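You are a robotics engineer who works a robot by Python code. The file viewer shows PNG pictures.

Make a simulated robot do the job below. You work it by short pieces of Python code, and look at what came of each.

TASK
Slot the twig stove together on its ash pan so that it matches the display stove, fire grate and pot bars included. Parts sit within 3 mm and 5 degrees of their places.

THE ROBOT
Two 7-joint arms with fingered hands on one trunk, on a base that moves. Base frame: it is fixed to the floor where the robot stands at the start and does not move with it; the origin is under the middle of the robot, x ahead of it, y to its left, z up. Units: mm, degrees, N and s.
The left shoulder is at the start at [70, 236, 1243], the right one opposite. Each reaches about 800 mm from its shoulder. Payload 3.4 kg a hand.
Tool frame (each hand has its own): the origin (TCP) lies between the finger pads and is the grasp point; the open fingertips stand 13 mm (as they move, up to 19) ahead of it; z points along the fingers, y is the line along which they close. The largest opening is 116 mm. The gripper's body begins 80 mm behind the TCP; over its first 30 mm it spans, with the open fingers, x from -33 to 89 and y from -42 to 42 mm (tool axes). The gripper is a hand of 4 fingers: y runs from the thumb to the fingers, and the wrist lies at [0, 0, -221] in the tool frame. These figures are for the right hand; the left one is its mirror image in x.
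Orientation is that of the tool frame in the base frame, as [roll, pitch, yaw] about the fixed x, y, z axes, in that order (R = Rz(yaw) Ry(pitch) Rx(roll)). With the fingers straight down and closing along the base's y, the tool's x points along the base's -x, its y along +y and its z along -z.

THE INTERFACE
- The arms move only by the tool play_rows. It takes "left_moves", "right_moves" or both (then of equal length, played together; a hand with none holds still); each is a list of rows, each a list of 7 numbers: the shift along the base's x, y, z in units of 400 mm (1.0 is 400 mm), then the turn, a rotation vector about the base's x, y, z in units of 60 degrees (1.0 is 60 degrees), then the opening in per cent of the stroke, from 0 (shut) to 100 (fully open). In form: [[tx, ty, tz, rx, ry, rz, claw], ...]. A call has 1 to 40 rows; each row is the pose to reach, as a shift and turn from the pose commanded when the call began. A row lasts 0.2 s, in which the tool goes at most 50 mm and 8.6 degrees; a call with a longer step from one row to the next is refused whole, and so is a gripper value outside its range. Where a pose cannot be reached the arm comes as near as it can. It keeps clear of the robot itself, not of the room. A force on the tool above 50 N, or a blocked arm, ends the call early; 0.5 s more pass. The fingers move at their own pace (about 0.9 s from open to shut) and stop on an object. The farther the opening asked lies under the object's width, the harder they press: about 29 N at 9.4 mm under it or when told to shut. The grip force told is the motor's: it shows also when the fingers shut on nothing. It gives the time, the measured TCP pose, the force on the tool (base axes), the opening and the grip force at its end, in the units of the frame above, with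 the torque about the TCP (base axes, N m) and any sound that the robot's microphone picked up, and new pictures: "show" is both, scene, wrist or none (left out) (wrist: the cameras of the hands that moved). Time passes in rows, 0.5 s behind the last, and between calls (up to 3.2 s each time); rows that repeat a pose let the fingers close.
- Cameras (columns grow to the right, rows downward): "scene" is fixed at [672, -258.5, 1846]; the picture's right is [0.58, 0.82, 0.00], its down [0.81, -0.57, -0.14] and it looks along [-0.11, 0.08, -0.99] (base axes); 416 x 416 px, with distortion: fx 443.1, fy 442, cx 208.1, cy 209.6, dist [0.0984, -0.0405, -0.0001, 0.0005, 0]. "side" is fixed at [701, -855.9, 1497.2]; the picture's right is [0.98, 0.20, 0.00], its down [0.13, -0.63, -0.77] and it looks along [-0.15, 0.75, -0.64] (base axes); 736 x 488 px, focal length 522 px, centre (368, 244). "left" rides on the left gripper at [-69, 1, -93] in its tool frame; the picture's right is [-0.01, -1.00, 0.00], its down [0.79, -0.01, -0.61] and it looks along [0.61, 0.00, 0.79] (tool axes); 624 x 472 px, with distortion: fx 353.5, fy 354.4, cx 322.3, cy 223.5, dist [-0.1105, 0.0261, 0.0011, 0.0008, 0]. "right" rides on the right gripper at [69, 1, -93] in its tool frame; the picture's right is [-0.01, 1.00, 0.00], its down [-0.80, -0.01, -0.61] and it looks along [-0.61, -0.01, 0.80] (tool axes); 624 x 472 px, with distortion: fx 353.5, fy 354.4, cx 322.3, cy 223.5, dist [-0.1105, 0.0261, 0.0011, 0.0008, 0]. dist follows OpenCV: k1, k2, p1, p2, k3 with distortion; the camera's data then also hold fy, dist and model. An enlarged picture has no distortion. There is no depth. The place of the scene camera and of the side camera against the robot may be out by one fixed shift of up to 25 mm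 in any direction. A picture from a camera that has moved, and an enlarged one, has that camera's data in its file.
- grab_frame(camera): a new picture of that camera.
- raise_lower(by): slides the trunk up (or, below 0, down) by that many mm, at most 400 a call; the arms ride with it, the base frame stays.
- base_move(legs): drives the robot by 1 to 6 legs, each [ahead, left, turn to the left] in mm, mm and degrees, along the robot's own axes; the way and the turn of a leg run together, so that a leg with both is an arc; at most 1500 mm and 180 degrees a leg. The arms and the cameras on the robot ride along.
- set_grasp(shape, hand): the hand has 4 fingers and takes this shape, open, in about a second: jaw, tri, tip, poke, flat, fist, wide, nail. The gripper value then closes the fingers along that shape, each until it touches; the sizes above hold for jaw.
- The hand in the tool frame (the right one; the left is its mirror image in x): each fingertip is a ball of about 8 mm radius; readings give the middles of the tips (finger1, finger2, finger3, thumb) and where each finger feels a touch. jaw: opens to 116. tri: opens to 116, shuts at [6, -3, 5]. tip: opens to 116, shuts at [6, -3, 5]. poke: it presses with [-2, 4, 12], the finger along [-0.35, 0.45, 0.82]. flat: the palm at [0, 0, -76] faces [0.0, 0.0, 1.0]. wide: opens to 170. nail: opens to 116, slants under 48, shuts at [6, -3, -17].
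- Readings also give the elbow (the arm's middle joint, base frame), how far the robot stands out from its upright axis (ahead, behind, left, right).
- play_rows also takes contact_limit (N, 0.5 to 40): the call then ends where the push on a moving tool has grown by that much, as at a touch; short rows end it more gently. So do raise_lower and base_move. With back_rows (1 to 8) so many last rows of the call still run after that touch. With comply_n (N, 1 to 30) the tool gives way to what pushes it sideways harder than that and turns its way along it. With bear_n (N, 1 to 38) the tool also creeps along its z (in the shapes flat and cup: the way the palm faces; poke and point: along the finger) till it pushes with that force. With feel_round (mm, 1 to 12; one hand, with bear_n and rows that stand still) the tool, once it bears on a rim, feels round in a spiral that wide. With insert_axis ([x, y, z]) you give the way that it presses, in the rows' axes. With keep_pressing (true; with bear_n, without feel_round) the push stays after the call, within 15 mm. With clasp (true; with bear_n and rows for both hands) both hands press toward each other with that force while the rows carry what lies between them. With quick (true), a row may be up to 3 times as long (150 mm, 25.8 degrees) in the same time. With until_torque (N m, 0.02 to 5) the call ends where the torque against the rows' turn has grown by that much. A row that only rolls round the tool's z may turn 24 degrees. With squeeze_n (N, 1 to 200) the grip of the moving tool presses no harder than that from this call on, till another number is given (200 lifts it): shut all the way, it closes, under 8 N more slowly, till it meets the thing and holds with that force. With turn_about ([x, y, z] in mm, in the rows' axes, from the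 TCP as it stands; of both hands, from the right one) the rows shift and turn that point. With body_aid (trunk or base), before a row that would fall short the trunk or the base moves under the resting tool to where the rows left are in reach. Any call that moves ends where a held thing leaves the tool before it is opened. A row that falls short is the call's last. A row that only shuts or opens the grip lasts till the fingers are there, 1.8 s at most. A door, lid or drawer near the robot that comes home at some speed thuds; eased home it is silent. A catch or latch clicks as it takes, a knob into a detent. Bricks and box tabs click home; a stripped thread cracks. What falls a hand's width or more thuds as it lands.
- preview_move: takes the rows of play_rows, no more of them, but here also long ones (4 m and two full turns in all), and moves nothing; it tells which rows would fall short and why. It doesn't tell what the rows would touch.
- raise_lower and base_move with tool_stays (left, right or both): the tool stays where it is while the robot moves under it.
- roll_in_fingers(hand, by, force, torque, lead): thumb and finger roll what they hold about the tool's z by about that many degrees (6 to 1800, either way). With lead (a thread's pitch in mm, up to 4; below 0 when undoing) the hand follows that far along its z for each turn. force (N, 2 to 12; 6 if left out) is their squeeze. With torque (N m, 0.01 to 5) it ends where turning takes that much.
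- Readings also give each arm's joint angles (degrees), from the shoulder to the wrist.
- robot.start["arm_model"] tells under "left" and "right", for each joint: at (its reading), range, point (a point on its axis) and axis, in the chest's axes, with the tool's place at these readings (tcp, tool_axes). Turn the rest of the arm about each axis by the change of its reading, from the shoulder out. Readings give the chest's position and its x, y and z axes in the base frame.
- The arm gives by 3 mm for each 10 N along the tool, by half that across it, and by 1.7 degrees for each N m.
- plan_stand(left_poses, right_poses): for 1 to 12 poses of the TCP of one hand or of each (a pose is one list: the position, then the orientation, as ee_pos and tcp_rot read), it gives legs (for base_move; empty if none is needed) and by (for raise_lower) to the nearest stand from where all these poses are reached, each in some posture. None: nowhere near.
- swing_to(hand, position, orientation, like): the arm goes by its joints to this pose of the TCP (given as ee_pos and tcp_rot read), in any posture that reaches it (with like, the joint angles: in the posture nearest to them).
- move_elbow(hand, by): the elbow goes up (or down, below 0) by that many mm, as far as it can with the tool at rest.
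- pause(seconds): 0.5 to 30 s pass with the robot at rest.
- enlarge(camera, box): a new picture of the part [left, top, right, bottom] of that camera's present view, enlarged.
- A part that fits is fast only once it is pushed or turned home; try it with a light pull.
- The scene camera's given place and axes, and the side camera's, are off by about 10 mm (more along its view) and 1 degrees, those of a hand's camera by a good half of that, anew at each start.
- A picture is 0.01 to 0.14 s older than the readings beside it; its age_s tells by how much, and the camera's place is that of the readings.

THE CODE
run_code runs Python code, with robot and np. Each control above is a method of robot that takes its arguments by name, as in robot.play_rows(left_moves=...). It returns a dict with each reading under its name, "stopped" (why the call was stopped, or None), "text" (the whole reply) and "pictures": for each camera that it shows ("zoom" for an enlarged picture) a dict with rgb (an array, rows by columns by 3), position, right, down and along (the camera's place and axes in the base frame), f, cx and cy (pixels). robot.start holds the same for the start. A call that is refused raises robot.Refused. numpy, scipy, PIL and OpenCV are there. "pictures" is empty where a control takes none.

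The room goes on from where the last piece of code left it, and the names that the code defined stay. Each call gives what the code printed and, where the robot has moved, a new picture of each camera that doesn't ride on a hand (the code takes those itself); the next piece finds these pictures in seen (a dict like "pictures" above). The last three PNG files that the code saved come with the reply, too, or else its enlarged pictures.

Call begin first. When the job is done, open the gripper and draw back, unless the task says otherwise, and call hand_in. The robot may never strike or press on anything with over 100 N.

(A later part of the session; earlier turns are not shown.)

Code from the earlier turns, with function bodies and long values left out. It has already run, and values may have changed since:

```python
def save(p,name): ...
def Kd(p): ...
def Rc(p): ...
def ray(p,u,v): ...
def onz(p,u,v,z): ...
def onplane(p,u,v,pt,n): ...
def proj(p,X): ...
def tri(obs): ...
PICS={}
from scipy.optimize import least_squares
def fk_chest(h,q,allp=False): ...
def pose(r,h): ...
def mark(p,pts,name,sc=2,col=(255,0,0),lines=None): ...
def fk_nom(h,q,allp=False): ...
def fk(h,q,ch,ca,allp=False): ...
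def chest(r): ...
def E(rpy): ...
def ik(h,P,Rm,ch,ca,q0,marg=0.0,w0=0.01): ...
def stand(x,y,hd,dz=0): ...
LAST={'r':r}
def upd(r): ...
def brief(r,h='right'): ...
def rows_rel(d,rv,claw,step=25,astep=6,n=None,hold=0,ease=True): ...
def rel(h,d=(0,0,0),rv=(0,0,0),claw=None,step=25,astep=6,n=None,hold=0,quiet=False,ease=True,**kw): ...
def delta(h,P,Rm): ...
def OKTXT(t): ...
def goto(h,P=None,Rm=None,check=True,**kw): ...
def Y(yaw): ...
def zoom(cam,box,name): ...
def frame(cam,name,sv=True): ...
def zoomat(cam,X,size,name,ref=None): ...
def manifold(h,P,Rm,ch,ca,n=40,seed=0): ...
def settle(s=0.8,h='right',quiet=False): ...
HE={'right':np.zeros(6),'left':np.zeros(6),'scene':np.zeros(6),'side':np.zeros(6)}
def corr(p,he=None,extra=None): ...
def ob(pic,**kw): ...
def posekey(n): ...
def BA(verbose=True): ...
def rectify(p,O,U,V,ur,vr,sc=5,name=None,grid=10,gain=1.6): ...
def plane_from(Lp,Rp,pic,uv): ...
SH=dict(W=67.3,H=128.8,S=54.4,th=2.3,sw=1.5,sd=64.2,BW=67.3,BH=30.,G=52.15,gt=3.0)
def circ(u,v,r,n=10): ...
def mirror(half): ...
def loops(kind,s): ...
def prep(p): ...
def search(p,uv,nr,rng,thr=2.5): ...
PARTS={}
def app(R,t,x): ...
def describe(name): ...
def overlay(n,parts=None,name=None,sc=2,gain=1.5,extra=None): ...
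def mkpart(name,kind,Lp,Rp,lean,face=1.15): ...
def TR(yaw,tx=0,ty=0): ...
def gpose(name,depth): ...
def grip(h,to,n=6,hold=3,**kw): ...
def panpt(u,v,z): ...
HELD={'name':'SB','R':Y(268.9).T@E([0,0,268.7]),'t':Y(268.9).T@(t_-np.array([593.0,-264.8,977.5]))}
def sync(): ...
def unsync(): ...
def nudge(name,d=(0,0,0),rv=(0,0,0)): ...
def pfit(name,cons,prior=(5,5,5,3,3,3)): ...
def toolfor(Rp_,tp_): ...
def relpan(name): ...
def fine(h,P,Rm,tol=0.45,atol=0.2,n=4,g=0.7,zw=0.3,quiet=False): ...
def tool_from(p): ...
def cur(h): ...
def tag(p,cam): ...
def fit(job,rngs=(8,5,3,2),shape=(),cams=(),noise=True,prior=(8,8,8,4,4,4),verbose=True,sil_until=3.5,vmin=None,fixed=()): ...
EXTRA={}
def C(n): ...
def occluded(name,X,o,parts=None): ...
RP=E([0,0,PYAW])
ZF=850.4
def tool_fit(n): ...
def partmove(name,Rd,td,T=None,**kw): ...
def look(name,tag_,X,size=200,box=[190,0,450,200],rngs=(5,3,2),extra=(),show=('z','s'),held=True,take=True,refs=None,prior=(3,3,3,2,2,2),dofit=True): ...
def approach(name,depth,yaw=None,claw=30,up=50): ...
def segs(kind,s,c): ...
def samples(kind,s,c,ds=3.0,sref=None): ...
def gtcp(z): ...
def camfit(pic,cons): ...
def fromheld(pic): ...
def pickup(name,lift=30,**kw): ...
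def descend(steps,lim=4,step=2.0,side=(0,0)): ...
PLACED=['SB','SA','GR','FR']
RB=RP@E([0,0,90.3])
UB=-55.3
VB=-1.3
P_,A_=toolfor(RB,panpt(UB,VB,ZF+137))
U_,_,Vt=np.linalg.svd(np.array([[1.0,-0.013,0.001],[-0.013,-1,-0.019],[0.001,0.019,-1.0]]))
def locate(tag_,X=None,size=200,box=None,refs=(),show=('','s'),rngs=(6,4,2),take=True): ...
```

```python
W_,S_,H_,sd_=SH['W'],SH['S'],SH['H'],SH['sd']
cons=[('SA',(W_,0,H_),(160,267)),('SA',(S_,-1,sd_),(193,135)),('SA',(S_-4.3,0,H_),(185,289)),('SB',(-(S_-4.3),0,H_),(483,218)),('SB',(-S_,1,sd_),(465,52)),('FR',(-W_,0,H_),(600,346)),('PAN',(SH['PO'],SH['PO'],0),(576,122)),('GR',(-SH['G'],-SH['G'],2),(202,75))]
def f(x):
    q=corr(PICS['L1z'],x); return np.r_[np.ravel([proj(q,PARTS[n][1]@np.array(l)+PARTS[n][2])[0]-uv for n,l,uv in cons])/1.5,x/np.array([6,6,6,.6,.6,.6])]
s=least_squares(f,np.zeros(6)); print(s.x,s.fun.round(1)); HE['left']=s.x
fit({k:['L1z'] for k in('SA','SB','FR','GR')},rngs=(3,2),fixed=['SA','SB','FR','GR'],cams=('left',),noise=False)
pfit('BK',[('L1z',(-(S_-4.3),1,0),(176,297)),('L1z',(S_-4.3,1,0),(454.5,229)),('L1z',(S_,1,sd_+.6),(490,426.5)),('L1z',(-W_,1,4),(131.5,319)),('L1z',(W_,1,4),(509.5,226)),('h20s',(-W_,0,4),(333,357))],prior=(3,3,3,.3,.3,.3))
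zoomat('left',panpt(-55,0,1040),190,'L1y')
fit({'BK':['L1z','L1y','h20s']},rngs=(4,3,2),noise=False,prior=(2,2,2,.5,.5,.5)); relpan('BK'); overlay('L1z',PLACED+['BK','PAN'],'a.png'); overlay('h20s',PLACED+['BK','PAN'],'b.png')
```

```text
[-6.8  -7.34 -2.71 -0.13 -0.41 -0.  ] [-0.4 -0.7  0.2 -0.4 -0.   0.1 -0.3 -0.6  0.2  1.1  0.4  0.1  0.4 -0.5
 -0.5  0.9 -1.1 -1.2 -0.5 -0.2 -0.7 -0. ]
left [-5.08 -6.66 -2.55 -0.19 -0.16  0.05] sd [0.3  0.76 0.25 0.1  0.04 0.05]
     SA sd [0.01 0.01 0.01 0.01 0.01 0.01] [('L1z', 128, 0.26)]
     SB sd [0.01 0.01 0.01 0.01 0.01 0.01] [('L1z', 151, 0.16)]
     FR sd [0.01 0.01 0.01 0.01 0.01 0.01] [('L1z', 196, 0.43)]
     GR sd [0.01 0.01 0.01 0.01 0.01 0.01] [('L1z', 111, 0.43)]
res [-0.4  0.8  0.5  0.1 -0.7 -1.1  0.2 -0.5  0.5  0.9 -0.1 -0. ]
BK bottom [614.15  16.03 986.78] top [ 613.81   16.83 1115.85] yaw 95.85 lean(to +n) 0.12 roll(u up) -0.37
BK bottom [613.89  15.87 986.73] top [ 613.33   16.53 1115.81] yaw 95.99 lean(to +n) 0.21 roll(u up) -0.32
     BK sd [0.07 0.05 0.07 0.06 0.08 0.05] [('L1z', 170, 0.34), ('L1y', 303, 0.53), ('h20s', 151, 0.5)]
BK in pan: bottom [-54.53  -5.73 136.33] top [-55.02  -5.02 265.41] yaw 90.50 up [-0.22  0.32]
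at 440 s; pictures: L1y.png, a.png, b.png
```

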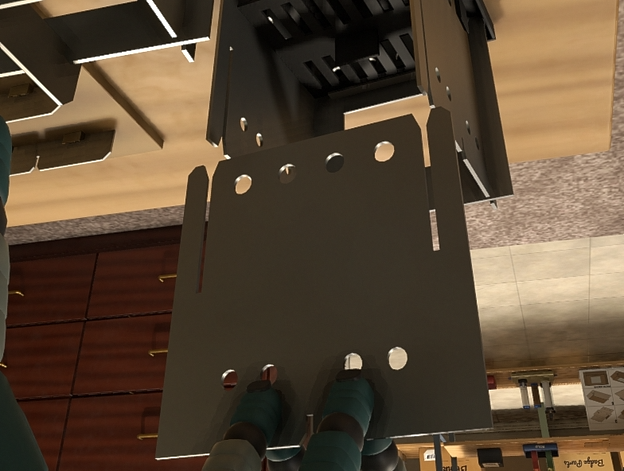

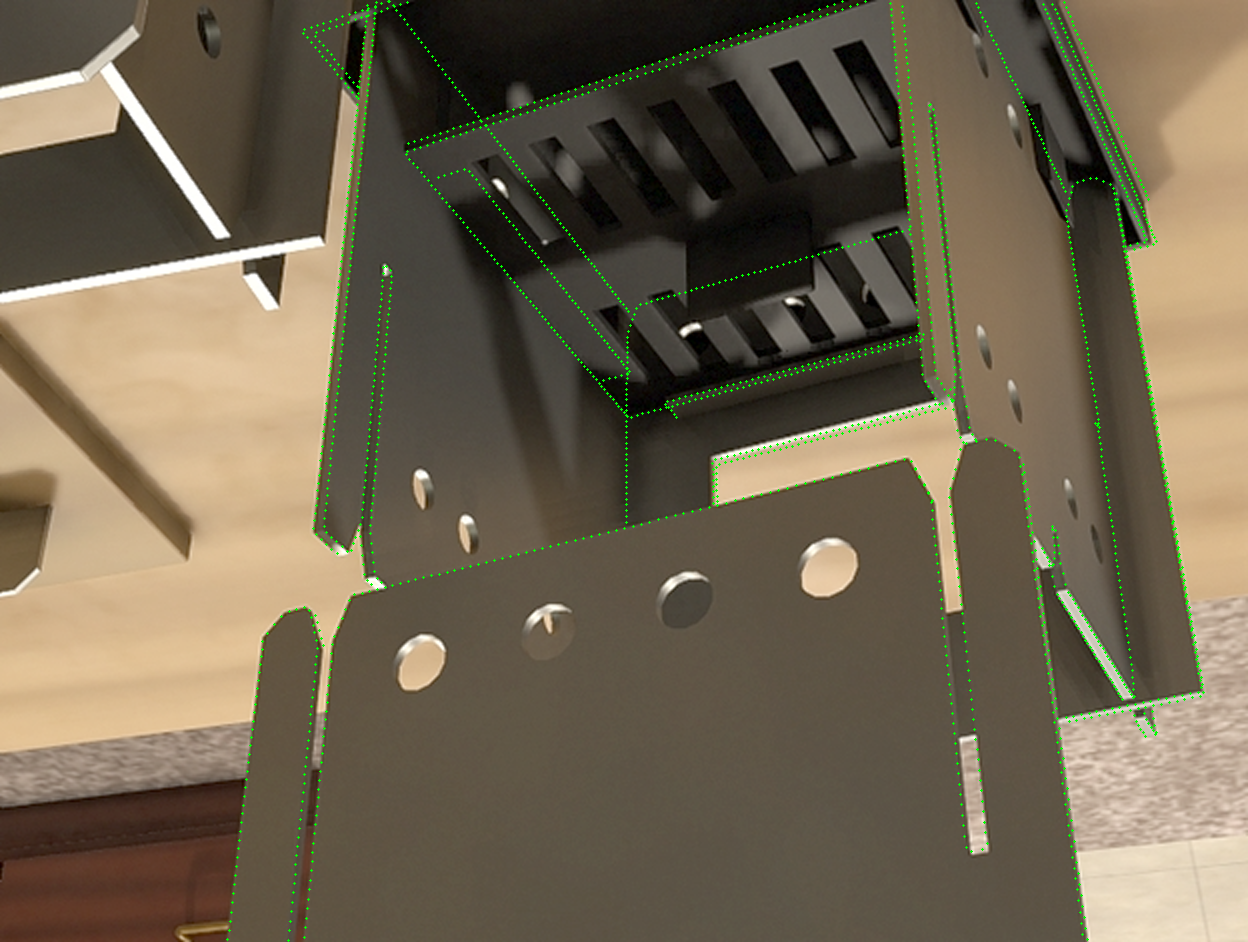

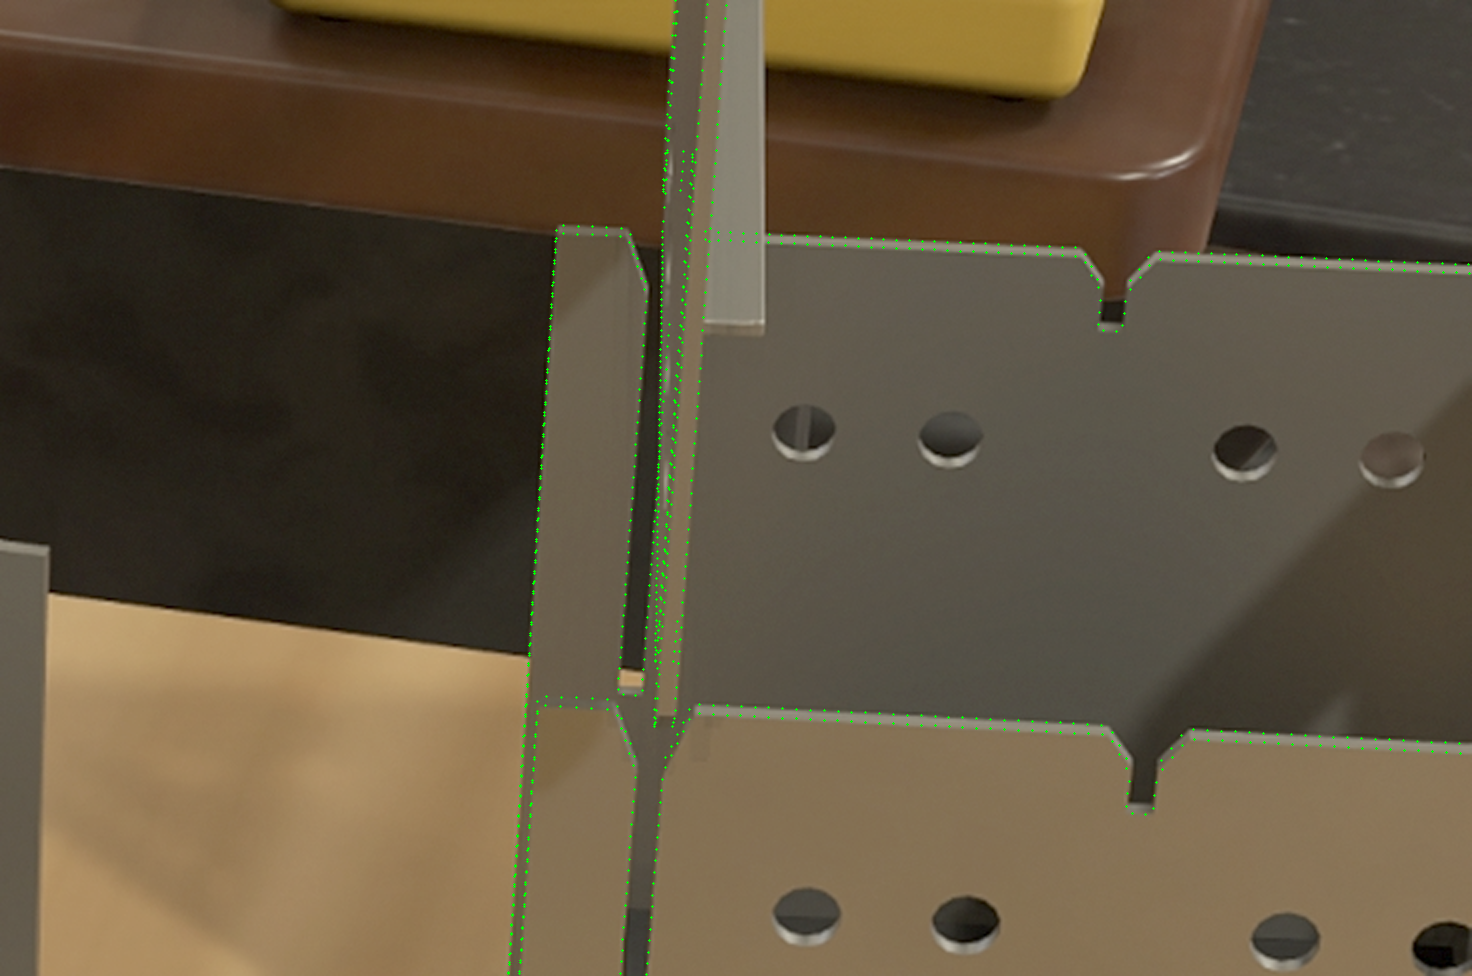

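```python
T,A=tool_fit('h20'); k,R_,t_=PARTS['BK']; print('in hand now',A.T@(t_-T))
RB=RP@E([0,0,90.3])
partmove('BK',RB,panpt(UB,-1.5,ZF+134),step=1.5,contact_limit=3)
def lookL(name,tag_,X,size,sbox,rngs=(8,5,3,2),show=('z',),refs=('SA','SB','FR'),prior=(2,2,2,.6,.6,.6),useside=True):
    zoomat('left',X,size,tag_+'z'); zoom('side',sbox,tag_+'s')
    job={name:[tag_+'z']+([tag_+'s'] if useside else [])}; job.update({k:[tag_+'z'] for k in refs})
    fit(job,rngs=rngs,fixed=list(refs),prior=prior,verbose=False); print('corr',EXTRA[posekey(tag_+'z')]); relpan(name)
    for s in show: overlay(tag_+s,list(dict.fromkeys(PLACED+[name,'PAN'])),'o'+s+'.png')
lookL('BK','L2',panpt(-55,0,1010),190,[400,110,470,185],show=('z','s'))
```

```text
in hand now [ -1.6    1.53 120.44]
move [-0.65  3.51 -2.33] [ 0.29  0.25 -0.2 ]
right pos [614.6, 23.5, 1105.2] rot [-178.5, -0.7, 94.7] F [0.26, 0.05, -2.98] T [-0.01, 0.0, -0.03] open 7.2 grip 29.2 q [67, 40, -69, 89, -107, 94, -110] stopped None
   > right_touch: [[18.5, -1.2, 2.4], [-19.6, 0.3, 1.6], [-17.5, -1.9, 2.2], [17.3, -2.0, 1.9]]
corr [-0.12  0.15 -0.13  0.06 -0.02  0.04]
BK in pan: bottom [-55.26  -1.31 134.34] top [-55.5   -0.96 263.42] yaw 90.58 up [-0.11  0.16]
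at 442 s; pictures: scene, side, L2s.png, oz.png, os.png
```

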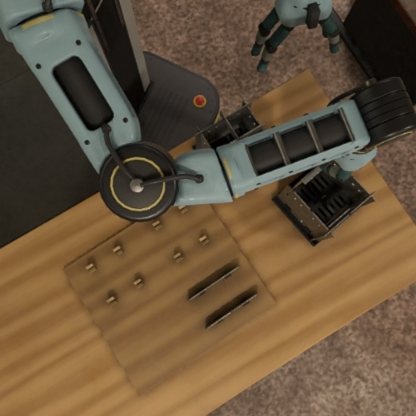

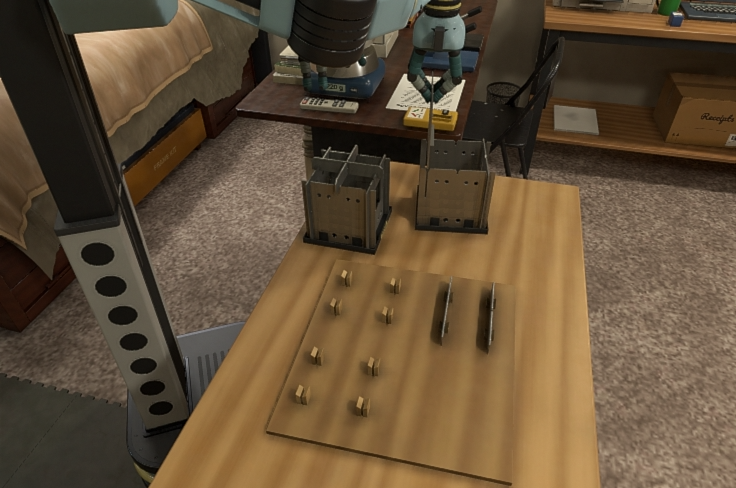

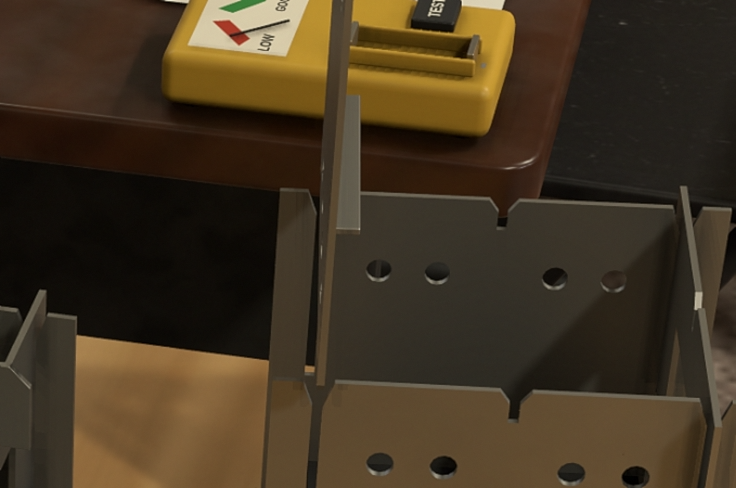

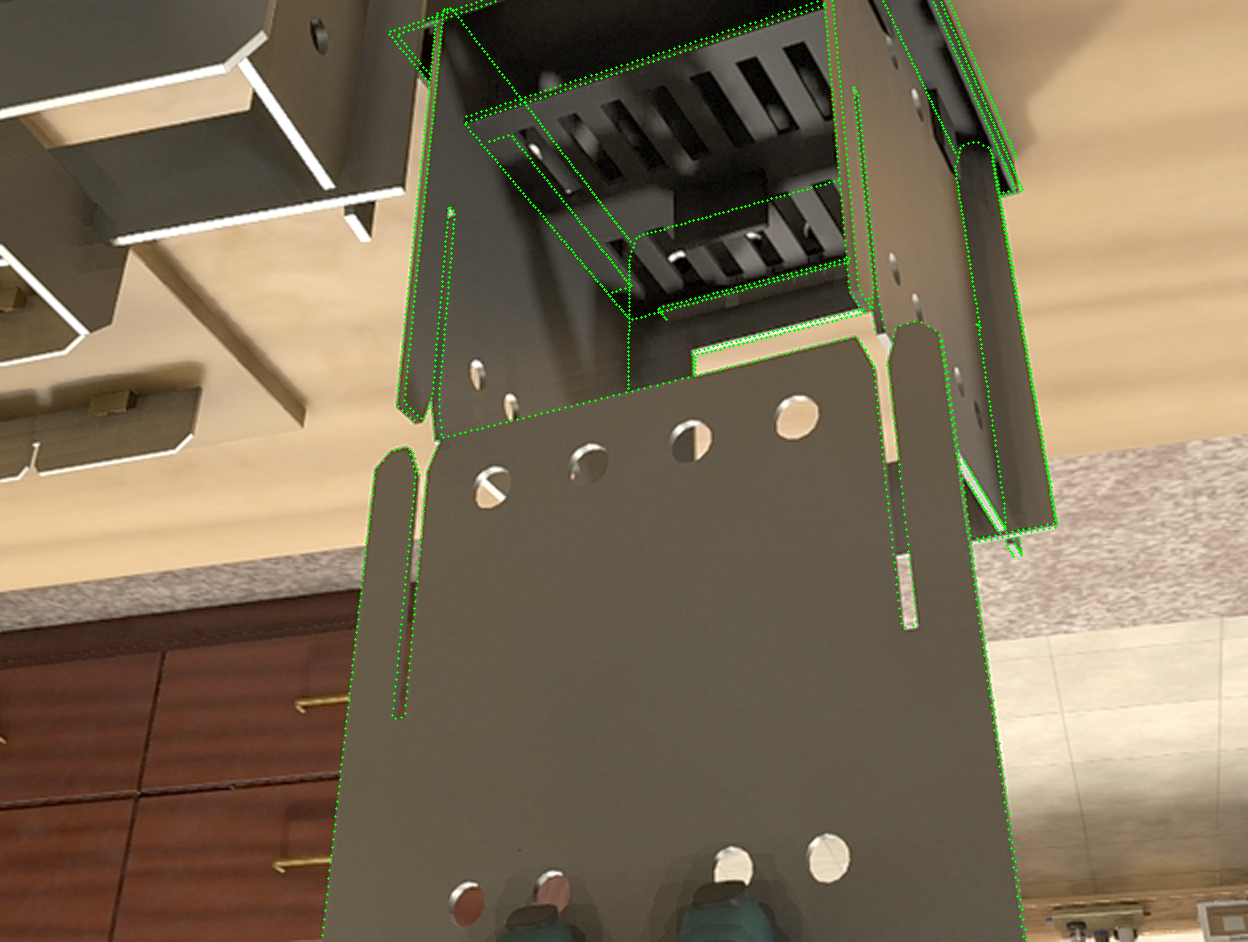

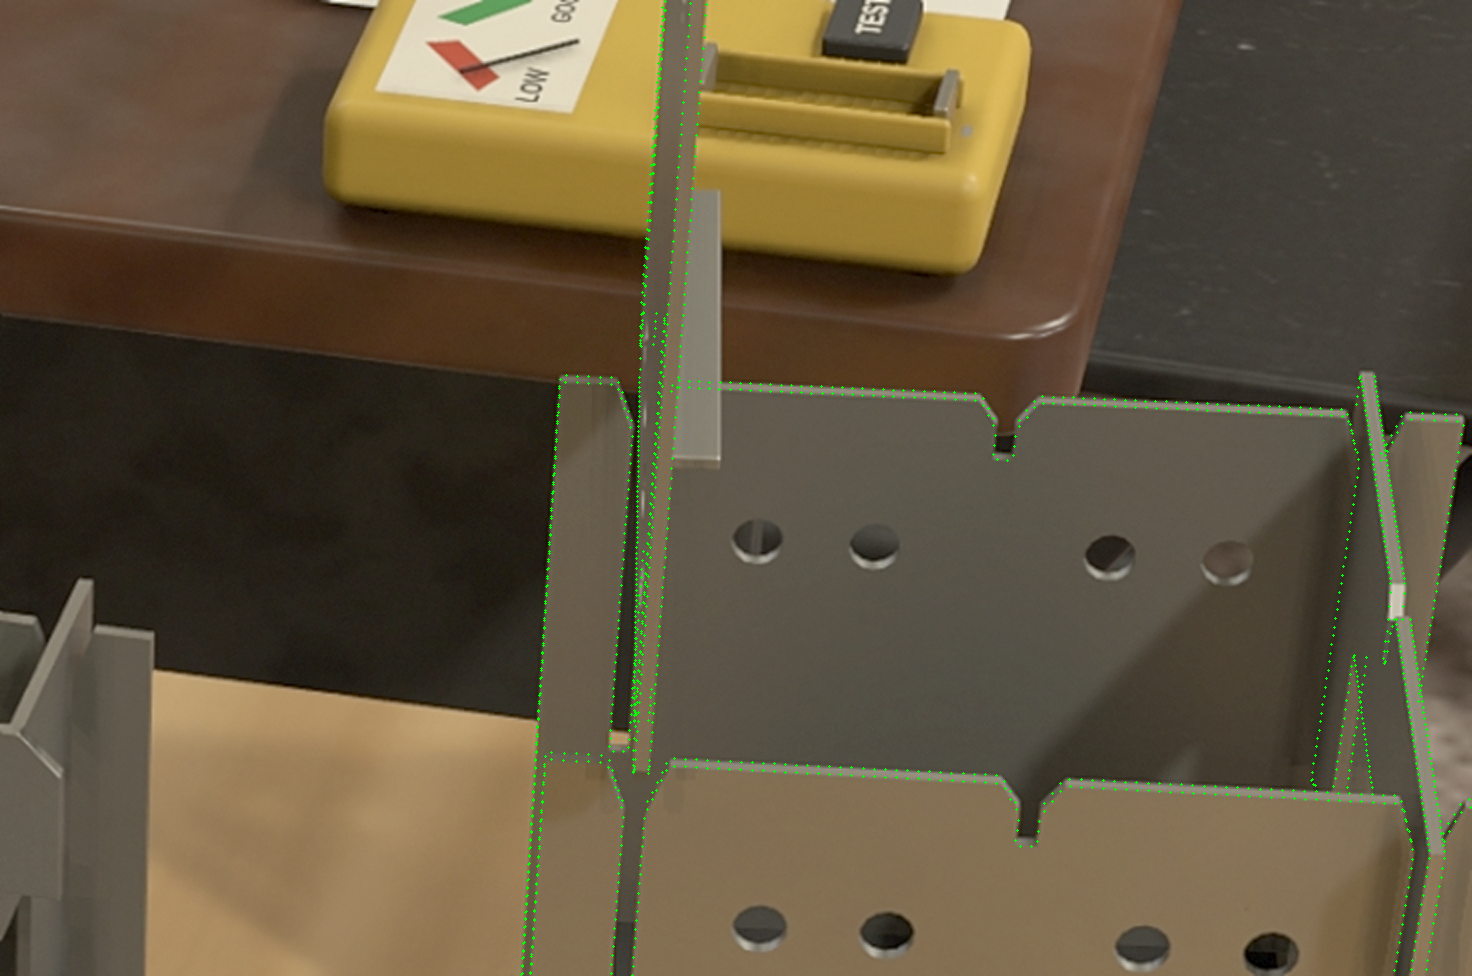

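```python
r=descend([12,22,24],lim=3,step=2.5)
if not r['stopped']:
    nudge('BK',[0,0,-58]); lookL('BK','L3',panpt(-55,0,975),200,[400,120,480,205],show=('z',))
```

```text
z 1093.4 F(pan) [ 0.23 -0.09 -2.58] T [-0.04  0.01 -0.03]
z 1070.6 F(pan) [-0.01 -0.1  -2.25] T [-0.01  0.   -0.01]
z 1045.9 F(pan) [ 0.19  0.06 -2.81] T [-0.04 -0.02 -0.02]
corr [-0.24  0.14  0.2   0.01 -0.04 -0.06]
BK in pan: bottom [-55.69  -1.73  76.13] top [-56.29  -1.1  205.21] yaw 90.34 up [-0.26  0.28]
at 450 s; pictures: scene, side, L3z.png, L3s.png, oz.png
```

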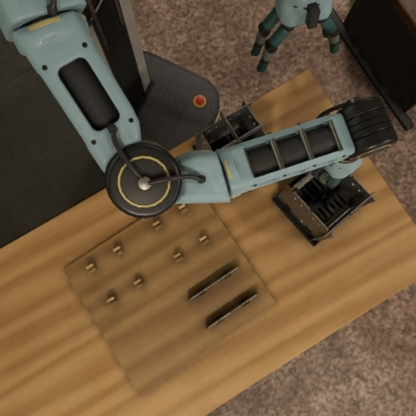

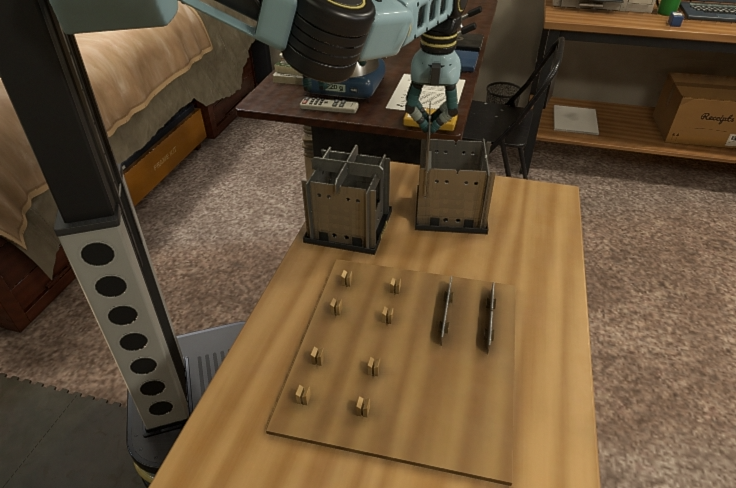

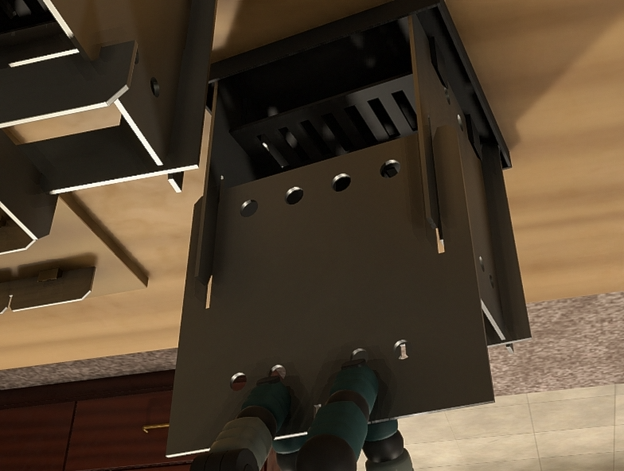

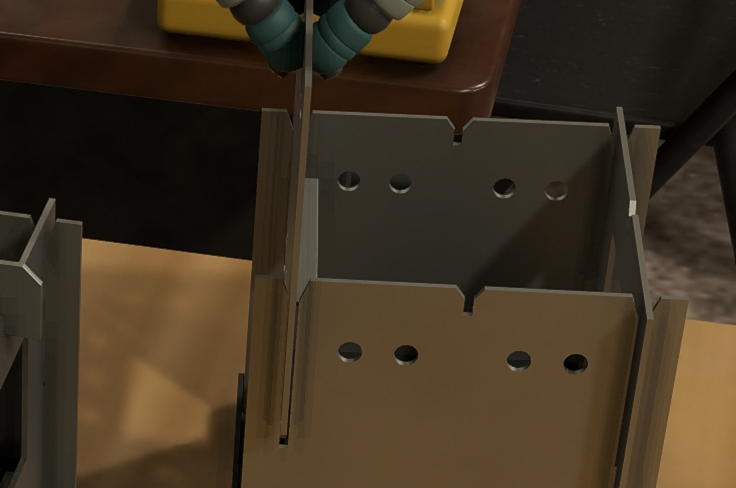

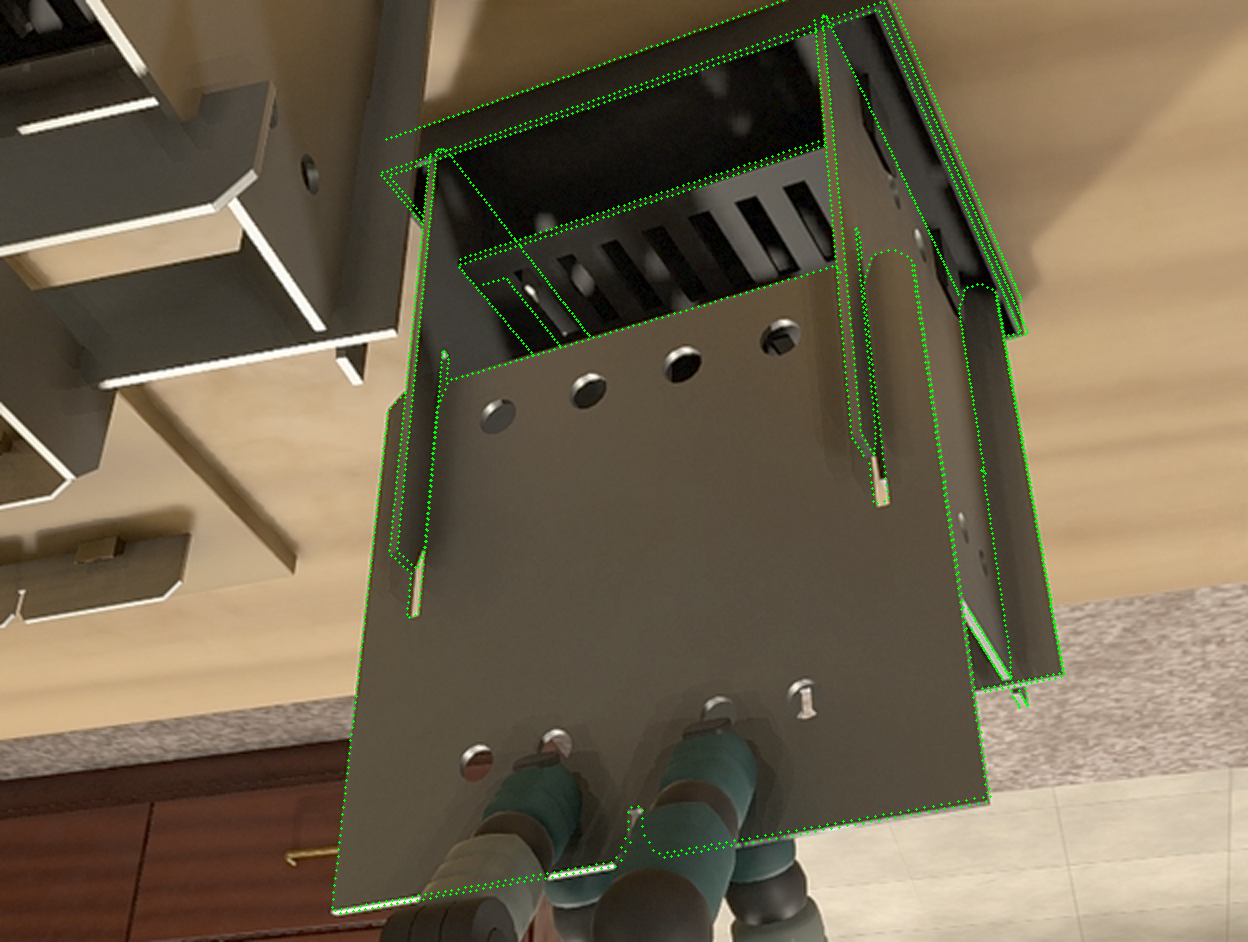

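```python
import inspect
print(HELD, PLACED)
print(cur('right'))
```

```text
{'name': 'BK', 'R': array([[ 1.  , -0.01,  0.  ],
       [-0.01, -1.  , -0.02],
       [ 0.  ,  0.02, -1.  ]]), 't': array([ -0.58,   0.99, 121.32])} ['SB', 'SA', 'GR', 'FR']
(array([ 612.77,   22.33, 1047.22]), array([[-0.08,  1.  , -0.02],
       [ 1.  ,  0.08,  0.01],
       [ 0.01, -0.02, -1.  ]]))
at 450 s; pictures: none, as the robot has not moved
```

```python
r=descend([14,14,16,16],side=(0.35,0.3))
print(cur('right')[0])
```

```text
z 1033.8 F(pan) [ 0.03 -0.18 -2.66] T [-0.01  0.   -0.03]
z 1018.8 F(pan) [ 0.19 -0.08 -2.72] T [0.03 0.01 0.  ]
z 1002.9 F(pan) [-0.04 -0.4  -2.83] T [-0.02  0.   -0.02]
z 986.2 F(pan) [ 0.26  0.22 -2.47] T [0.03 0.01 0.01]
[613.33  22.58 986.11]
at 461 s; pictures: scene, side
```

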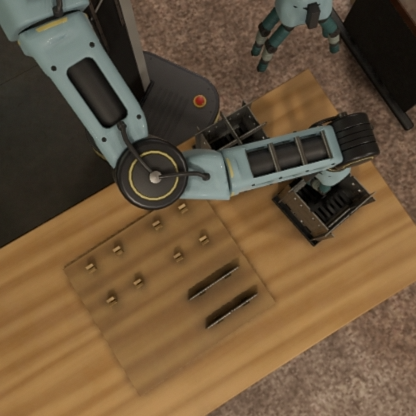

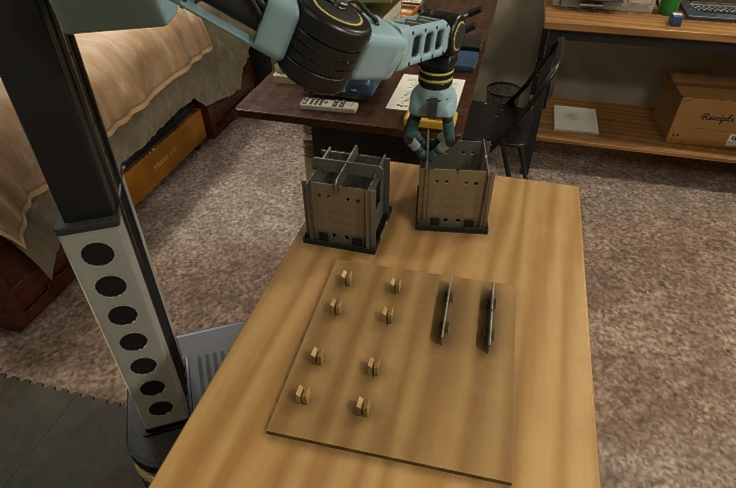

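```python
r=descend([10,8],lim=4,step=1.0)
print(cur('right')[0])
```

```text
z 977.5 F(pan) [ 0.09 -0.12 -2.41] T [-0.02  0.01  0.03]
right pos [615.2, 22.2, 972.1] rot [-178.5, -0.6, 94.7] F [0.2, 1.6, -0.9] T [0.02, 0.0, 0.0] open 7.6 grip 29.4 q [58, 34, -76, 75, -114, 78, -114] stopped stopped in row 10 (right hand): the force on the tool changed by as much as was asked; the commanded pose now lies on the row's line, as far along as the tool got
   > right_touch: [[18.4, -0.2, 1.8], [-18.7, -0.1, 2.2], [-18.1, -2.1, 1.6], [19.2, -1.6, 2.3]]
z 972.1 F(pan) [ 0.35  1.57 -0.9 ] T [ 0.02 -0.    0.  ]
[612.49  22.66 972.27]
at 467 s; pictures: scene, side
```

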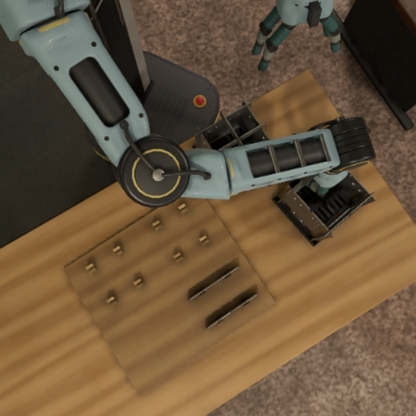

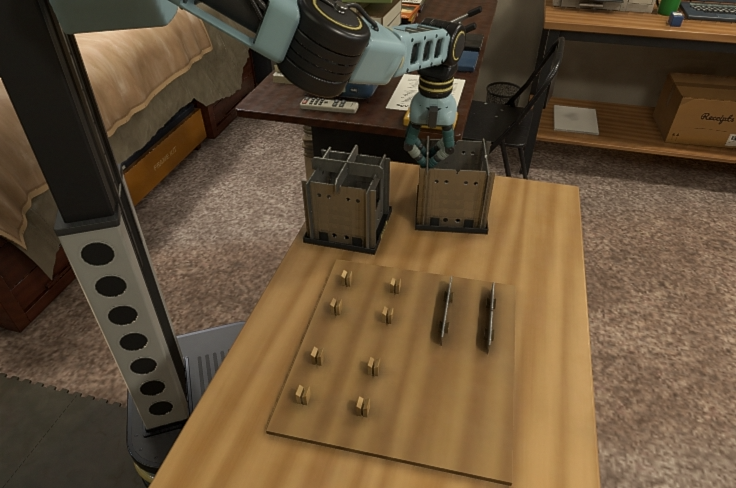

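```python
T,A=cur('right'); PARTS['BK']=(PARTS['BK'][0],A@HELD['R'],T+A@HELD['t']); relpan('BK')
lookL('BK','bk9',panpt(-55,0,70),230,[400,110,510,245],show=('z','s'))
```

```text
BK in pan: bottom [-56.96   1.81   0.56] top [-56.56   0.64 129.63] yaw 90.00 up [ 0.18 -0.52]
corr [0. 0. 0. 0. 0. 0.]
BK in pan: bottom [-56.55   1.76   0.61] top [-56.27   0.56 129.68] yaw 89.34 up [ 0.12 -0.53]
at 467 s; pictures: bk9s.png, oz.png, os.png
```

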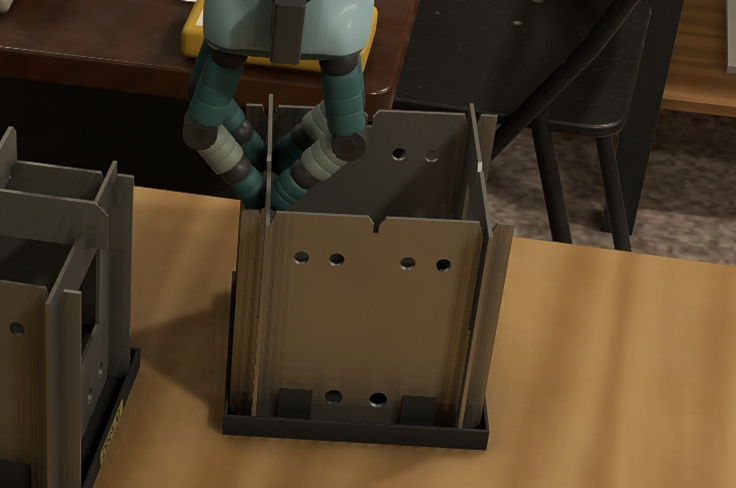

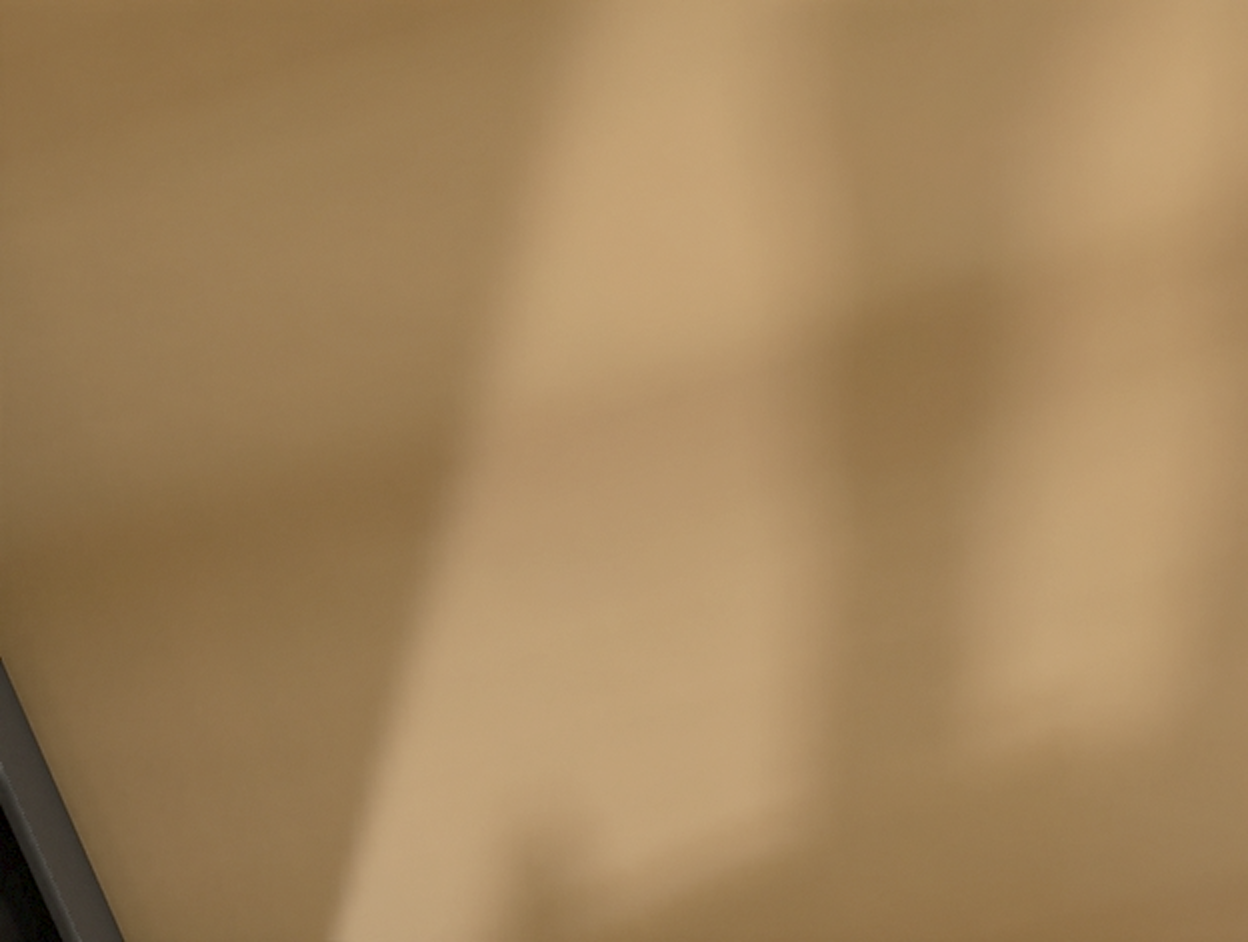

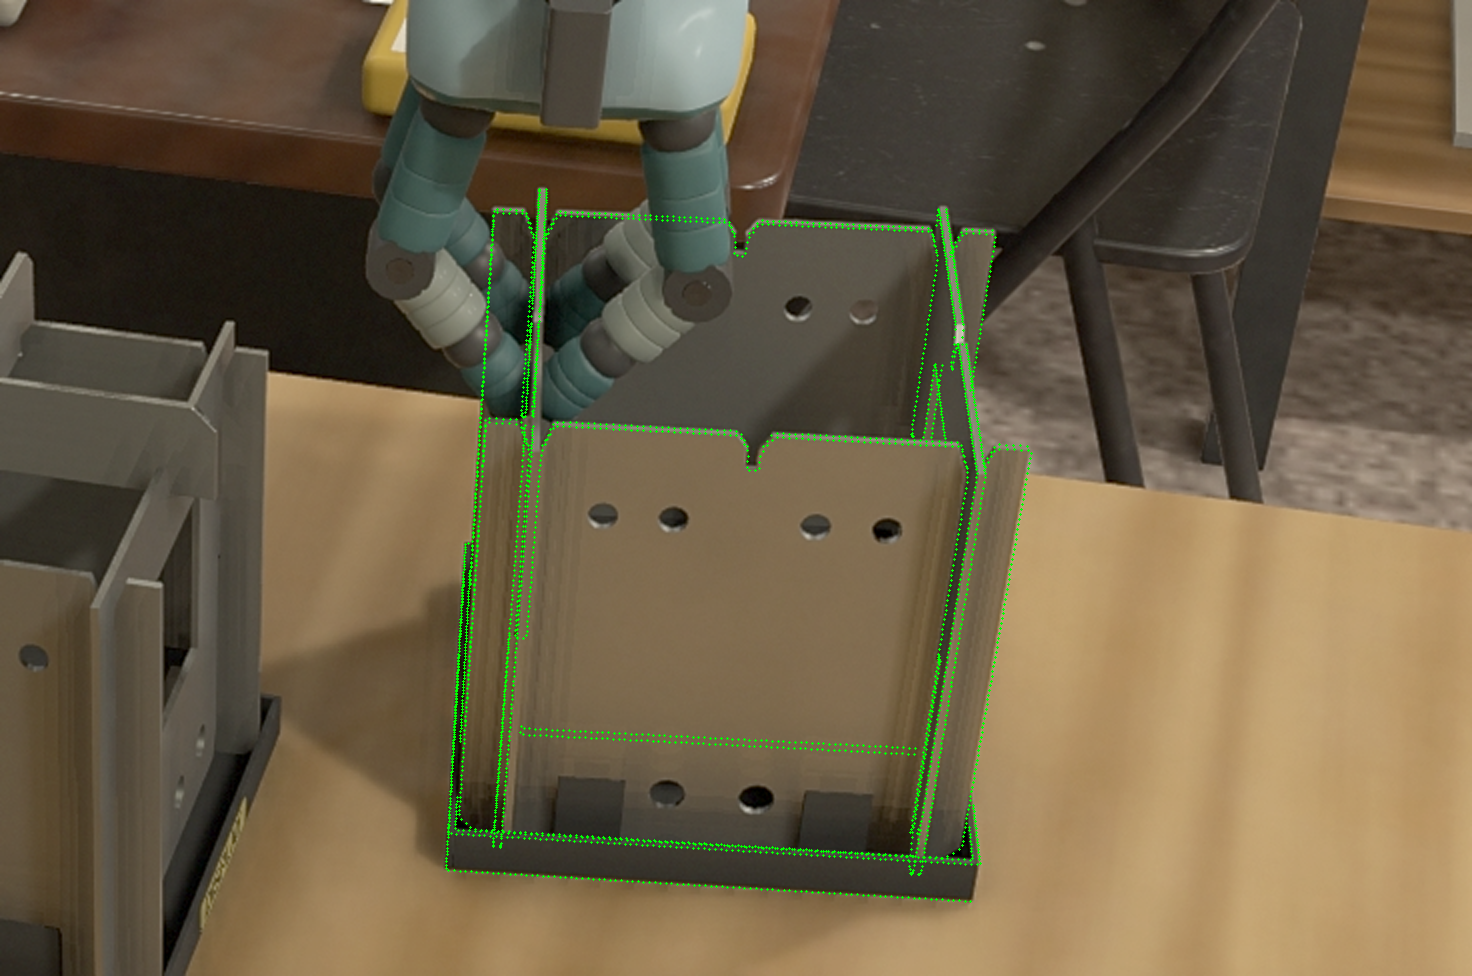

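```python
frame('left','lf',True)
```

```text
at 467 s; pictures: lf.png
```

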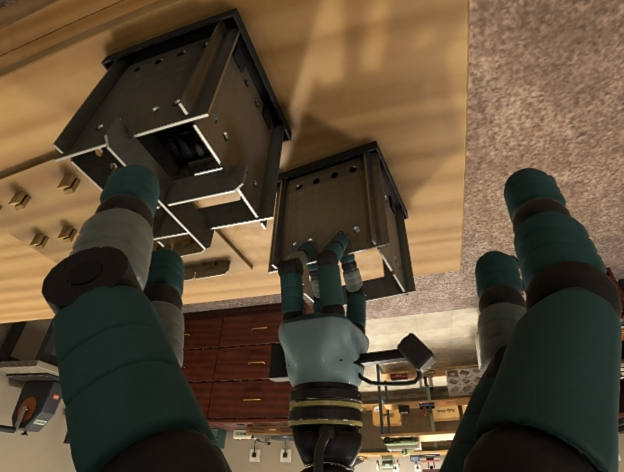

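```python
PARTS['BK']=(PARTS['BK'][0],PARTS['BK'][1],panpt(-55.4,-1.4,ZF+1.7))
lookL('BK','bk10',panpt(-30,0,ZF+70),230,[400,110,510,245],show=('z',))
```

```text
corr [-1.    0.37  0.42 -0.13  0.09 -0.04]
BK in pan: bottom [-56.38  -0.73   2.86] top [-56.42  -1.65 131.94] yaw 89.32 up [-0.02 -0.41]
at 467 s; pictures: bk10z.png, bk10s.png, oz.png
```

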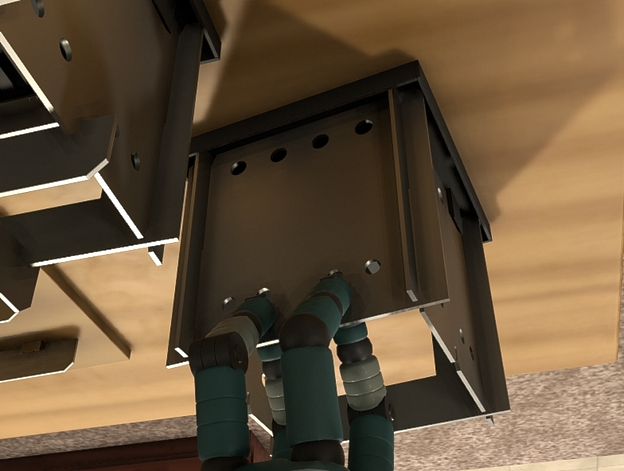

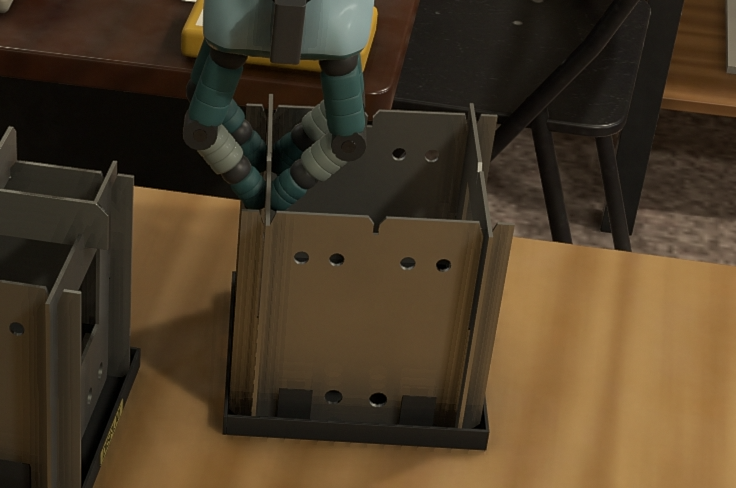

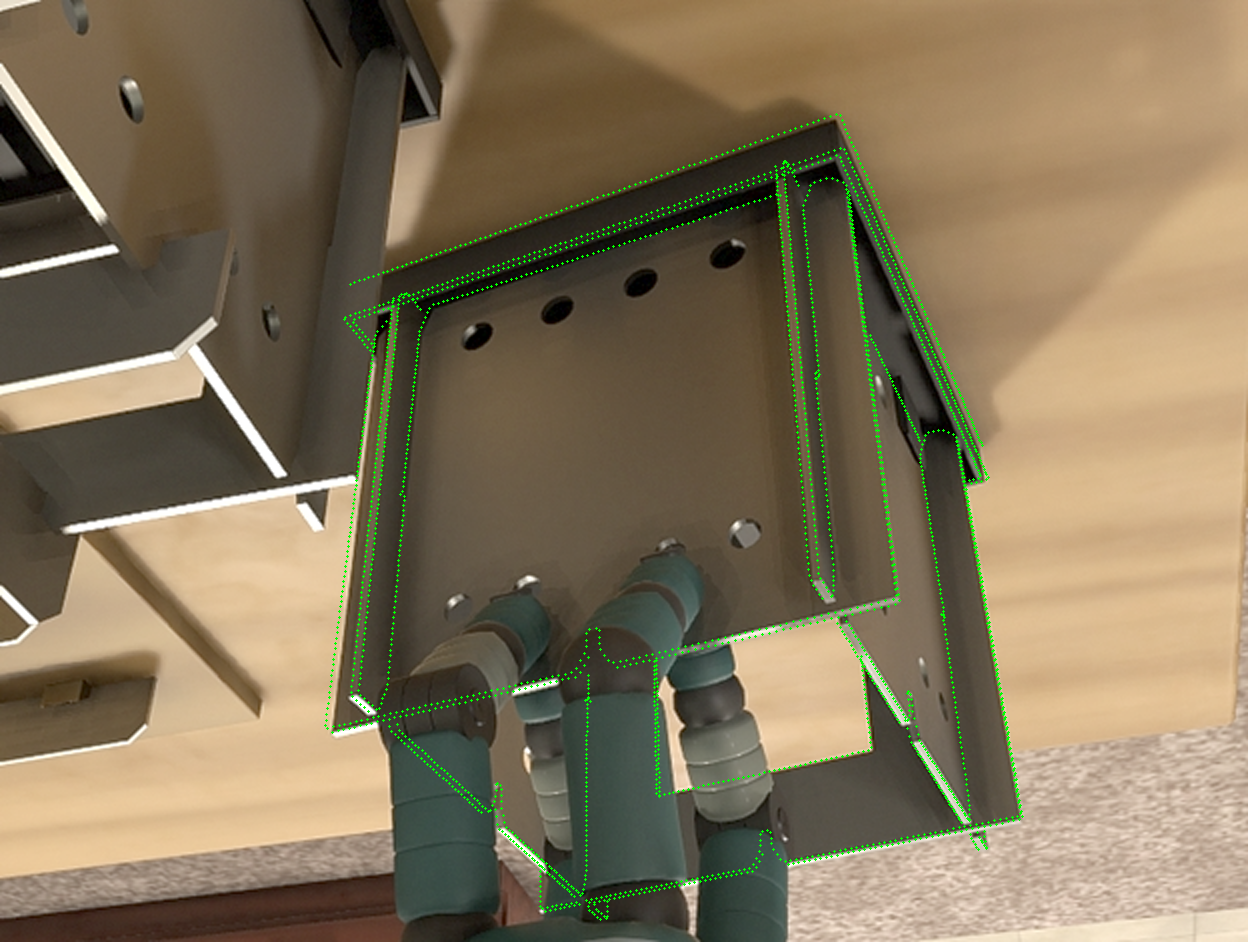

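```python
grip('right',25,n=8,hold=2)
r=rel('right',[0,0,50],step=6,hold=1,contact_limit=5)
HELD['name']=None; PLACED.append('BK')
r=rel('right',[0,0,40],step=15,hold=2)
zoomat('left',panpt(0,0,ZF+70),250,'v1z'); zoom('side',[400,110,510,245],'v1s'); frame('right','v1',True)
fit({k:['v1z','v1s','v1'] for k in ['SA','SB','FR','BK','PAN']},rngs=(5,3,2),fixed=['PAN'],prior=(2,2,2,.6,.6,.6),verbose=False)
for k in ['SA','SB','FR','BK']: relpan(k)
print(LAST['x'])
overlay('v1',PLACED+['PAN'],'oz.png'); overlay('v1z',PLACED+['PAN'],'os.png')
```

```text
right pos [613.7, 22.9, 971.5] rot [-178.6, -0.6, 94.7] F [0.21, 0.05, -0.12] T [-0.03, -0.05, -0.01] open 30.0 grip 0.1 q [58, 34, -76, 75, -114, 78, -114] stopped None
  tips [[19.1, 22.3, 4.2], [-18.7, 22.5, 3.8], [-19.4, -22.4, 4.2], [18.3, -23.0, 4.6]]
right pos [615.5, 21.5, 1021.4] rot [-178.4, -0.5, 95.1] F [-0.7, 0.6, -0.2] T [0.0, -0.04, -0.01] open 30.0 grip 0.0 q [61, 37, -74, 82, -111, 83, -113] stopped None
right pos [613.4, 23.8, 1063.0] rot [-178.6, -0.3, 94.9] F [-0.02, 0.0, -0.41] T [0.02, -0.02, -0.02] open 30.1 grip 0.1 q [64, 38, -72, 86, -109, 88, -111] stopped None
SA in pan: bottom [ -0.83 -55.9    1.34] top [ -0.75 -54.75 130.41] yaw 179.98 up [0.04 0.51]
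SB in pan: bottom [-1.63 54.94  1.62] top [ -1.12  54.51 130.7 ] yaw -0.25 up [ 0.23 -0.19]
FR in pan: bottom [53.95 -0.54  2.28] top [ 53.22   0.07 131.35] yaw -90.46 up [-0.32  0.27]
BK in pan: bottom [-54.74   0.87   2.63] top [-55.9    0.17 131.7 ] yaw 89.57 up [-0.52 -0.31]
([('left', np.float64(334.0), np.float64(123.9), np.float64(1173.6)), ('right', np.float64(609.8), np.float64(91.5), np.float64(1154.2))], array([[ 0.42, -0.36, -0.29, -0.04, -0.07,  0.02],
       [ 0.29,  0.7 ,  0.05,  0.02, -0.04, -0.14]]))
at 474 s; pictures: scene, side, v1.png, oz.png, os.png
```

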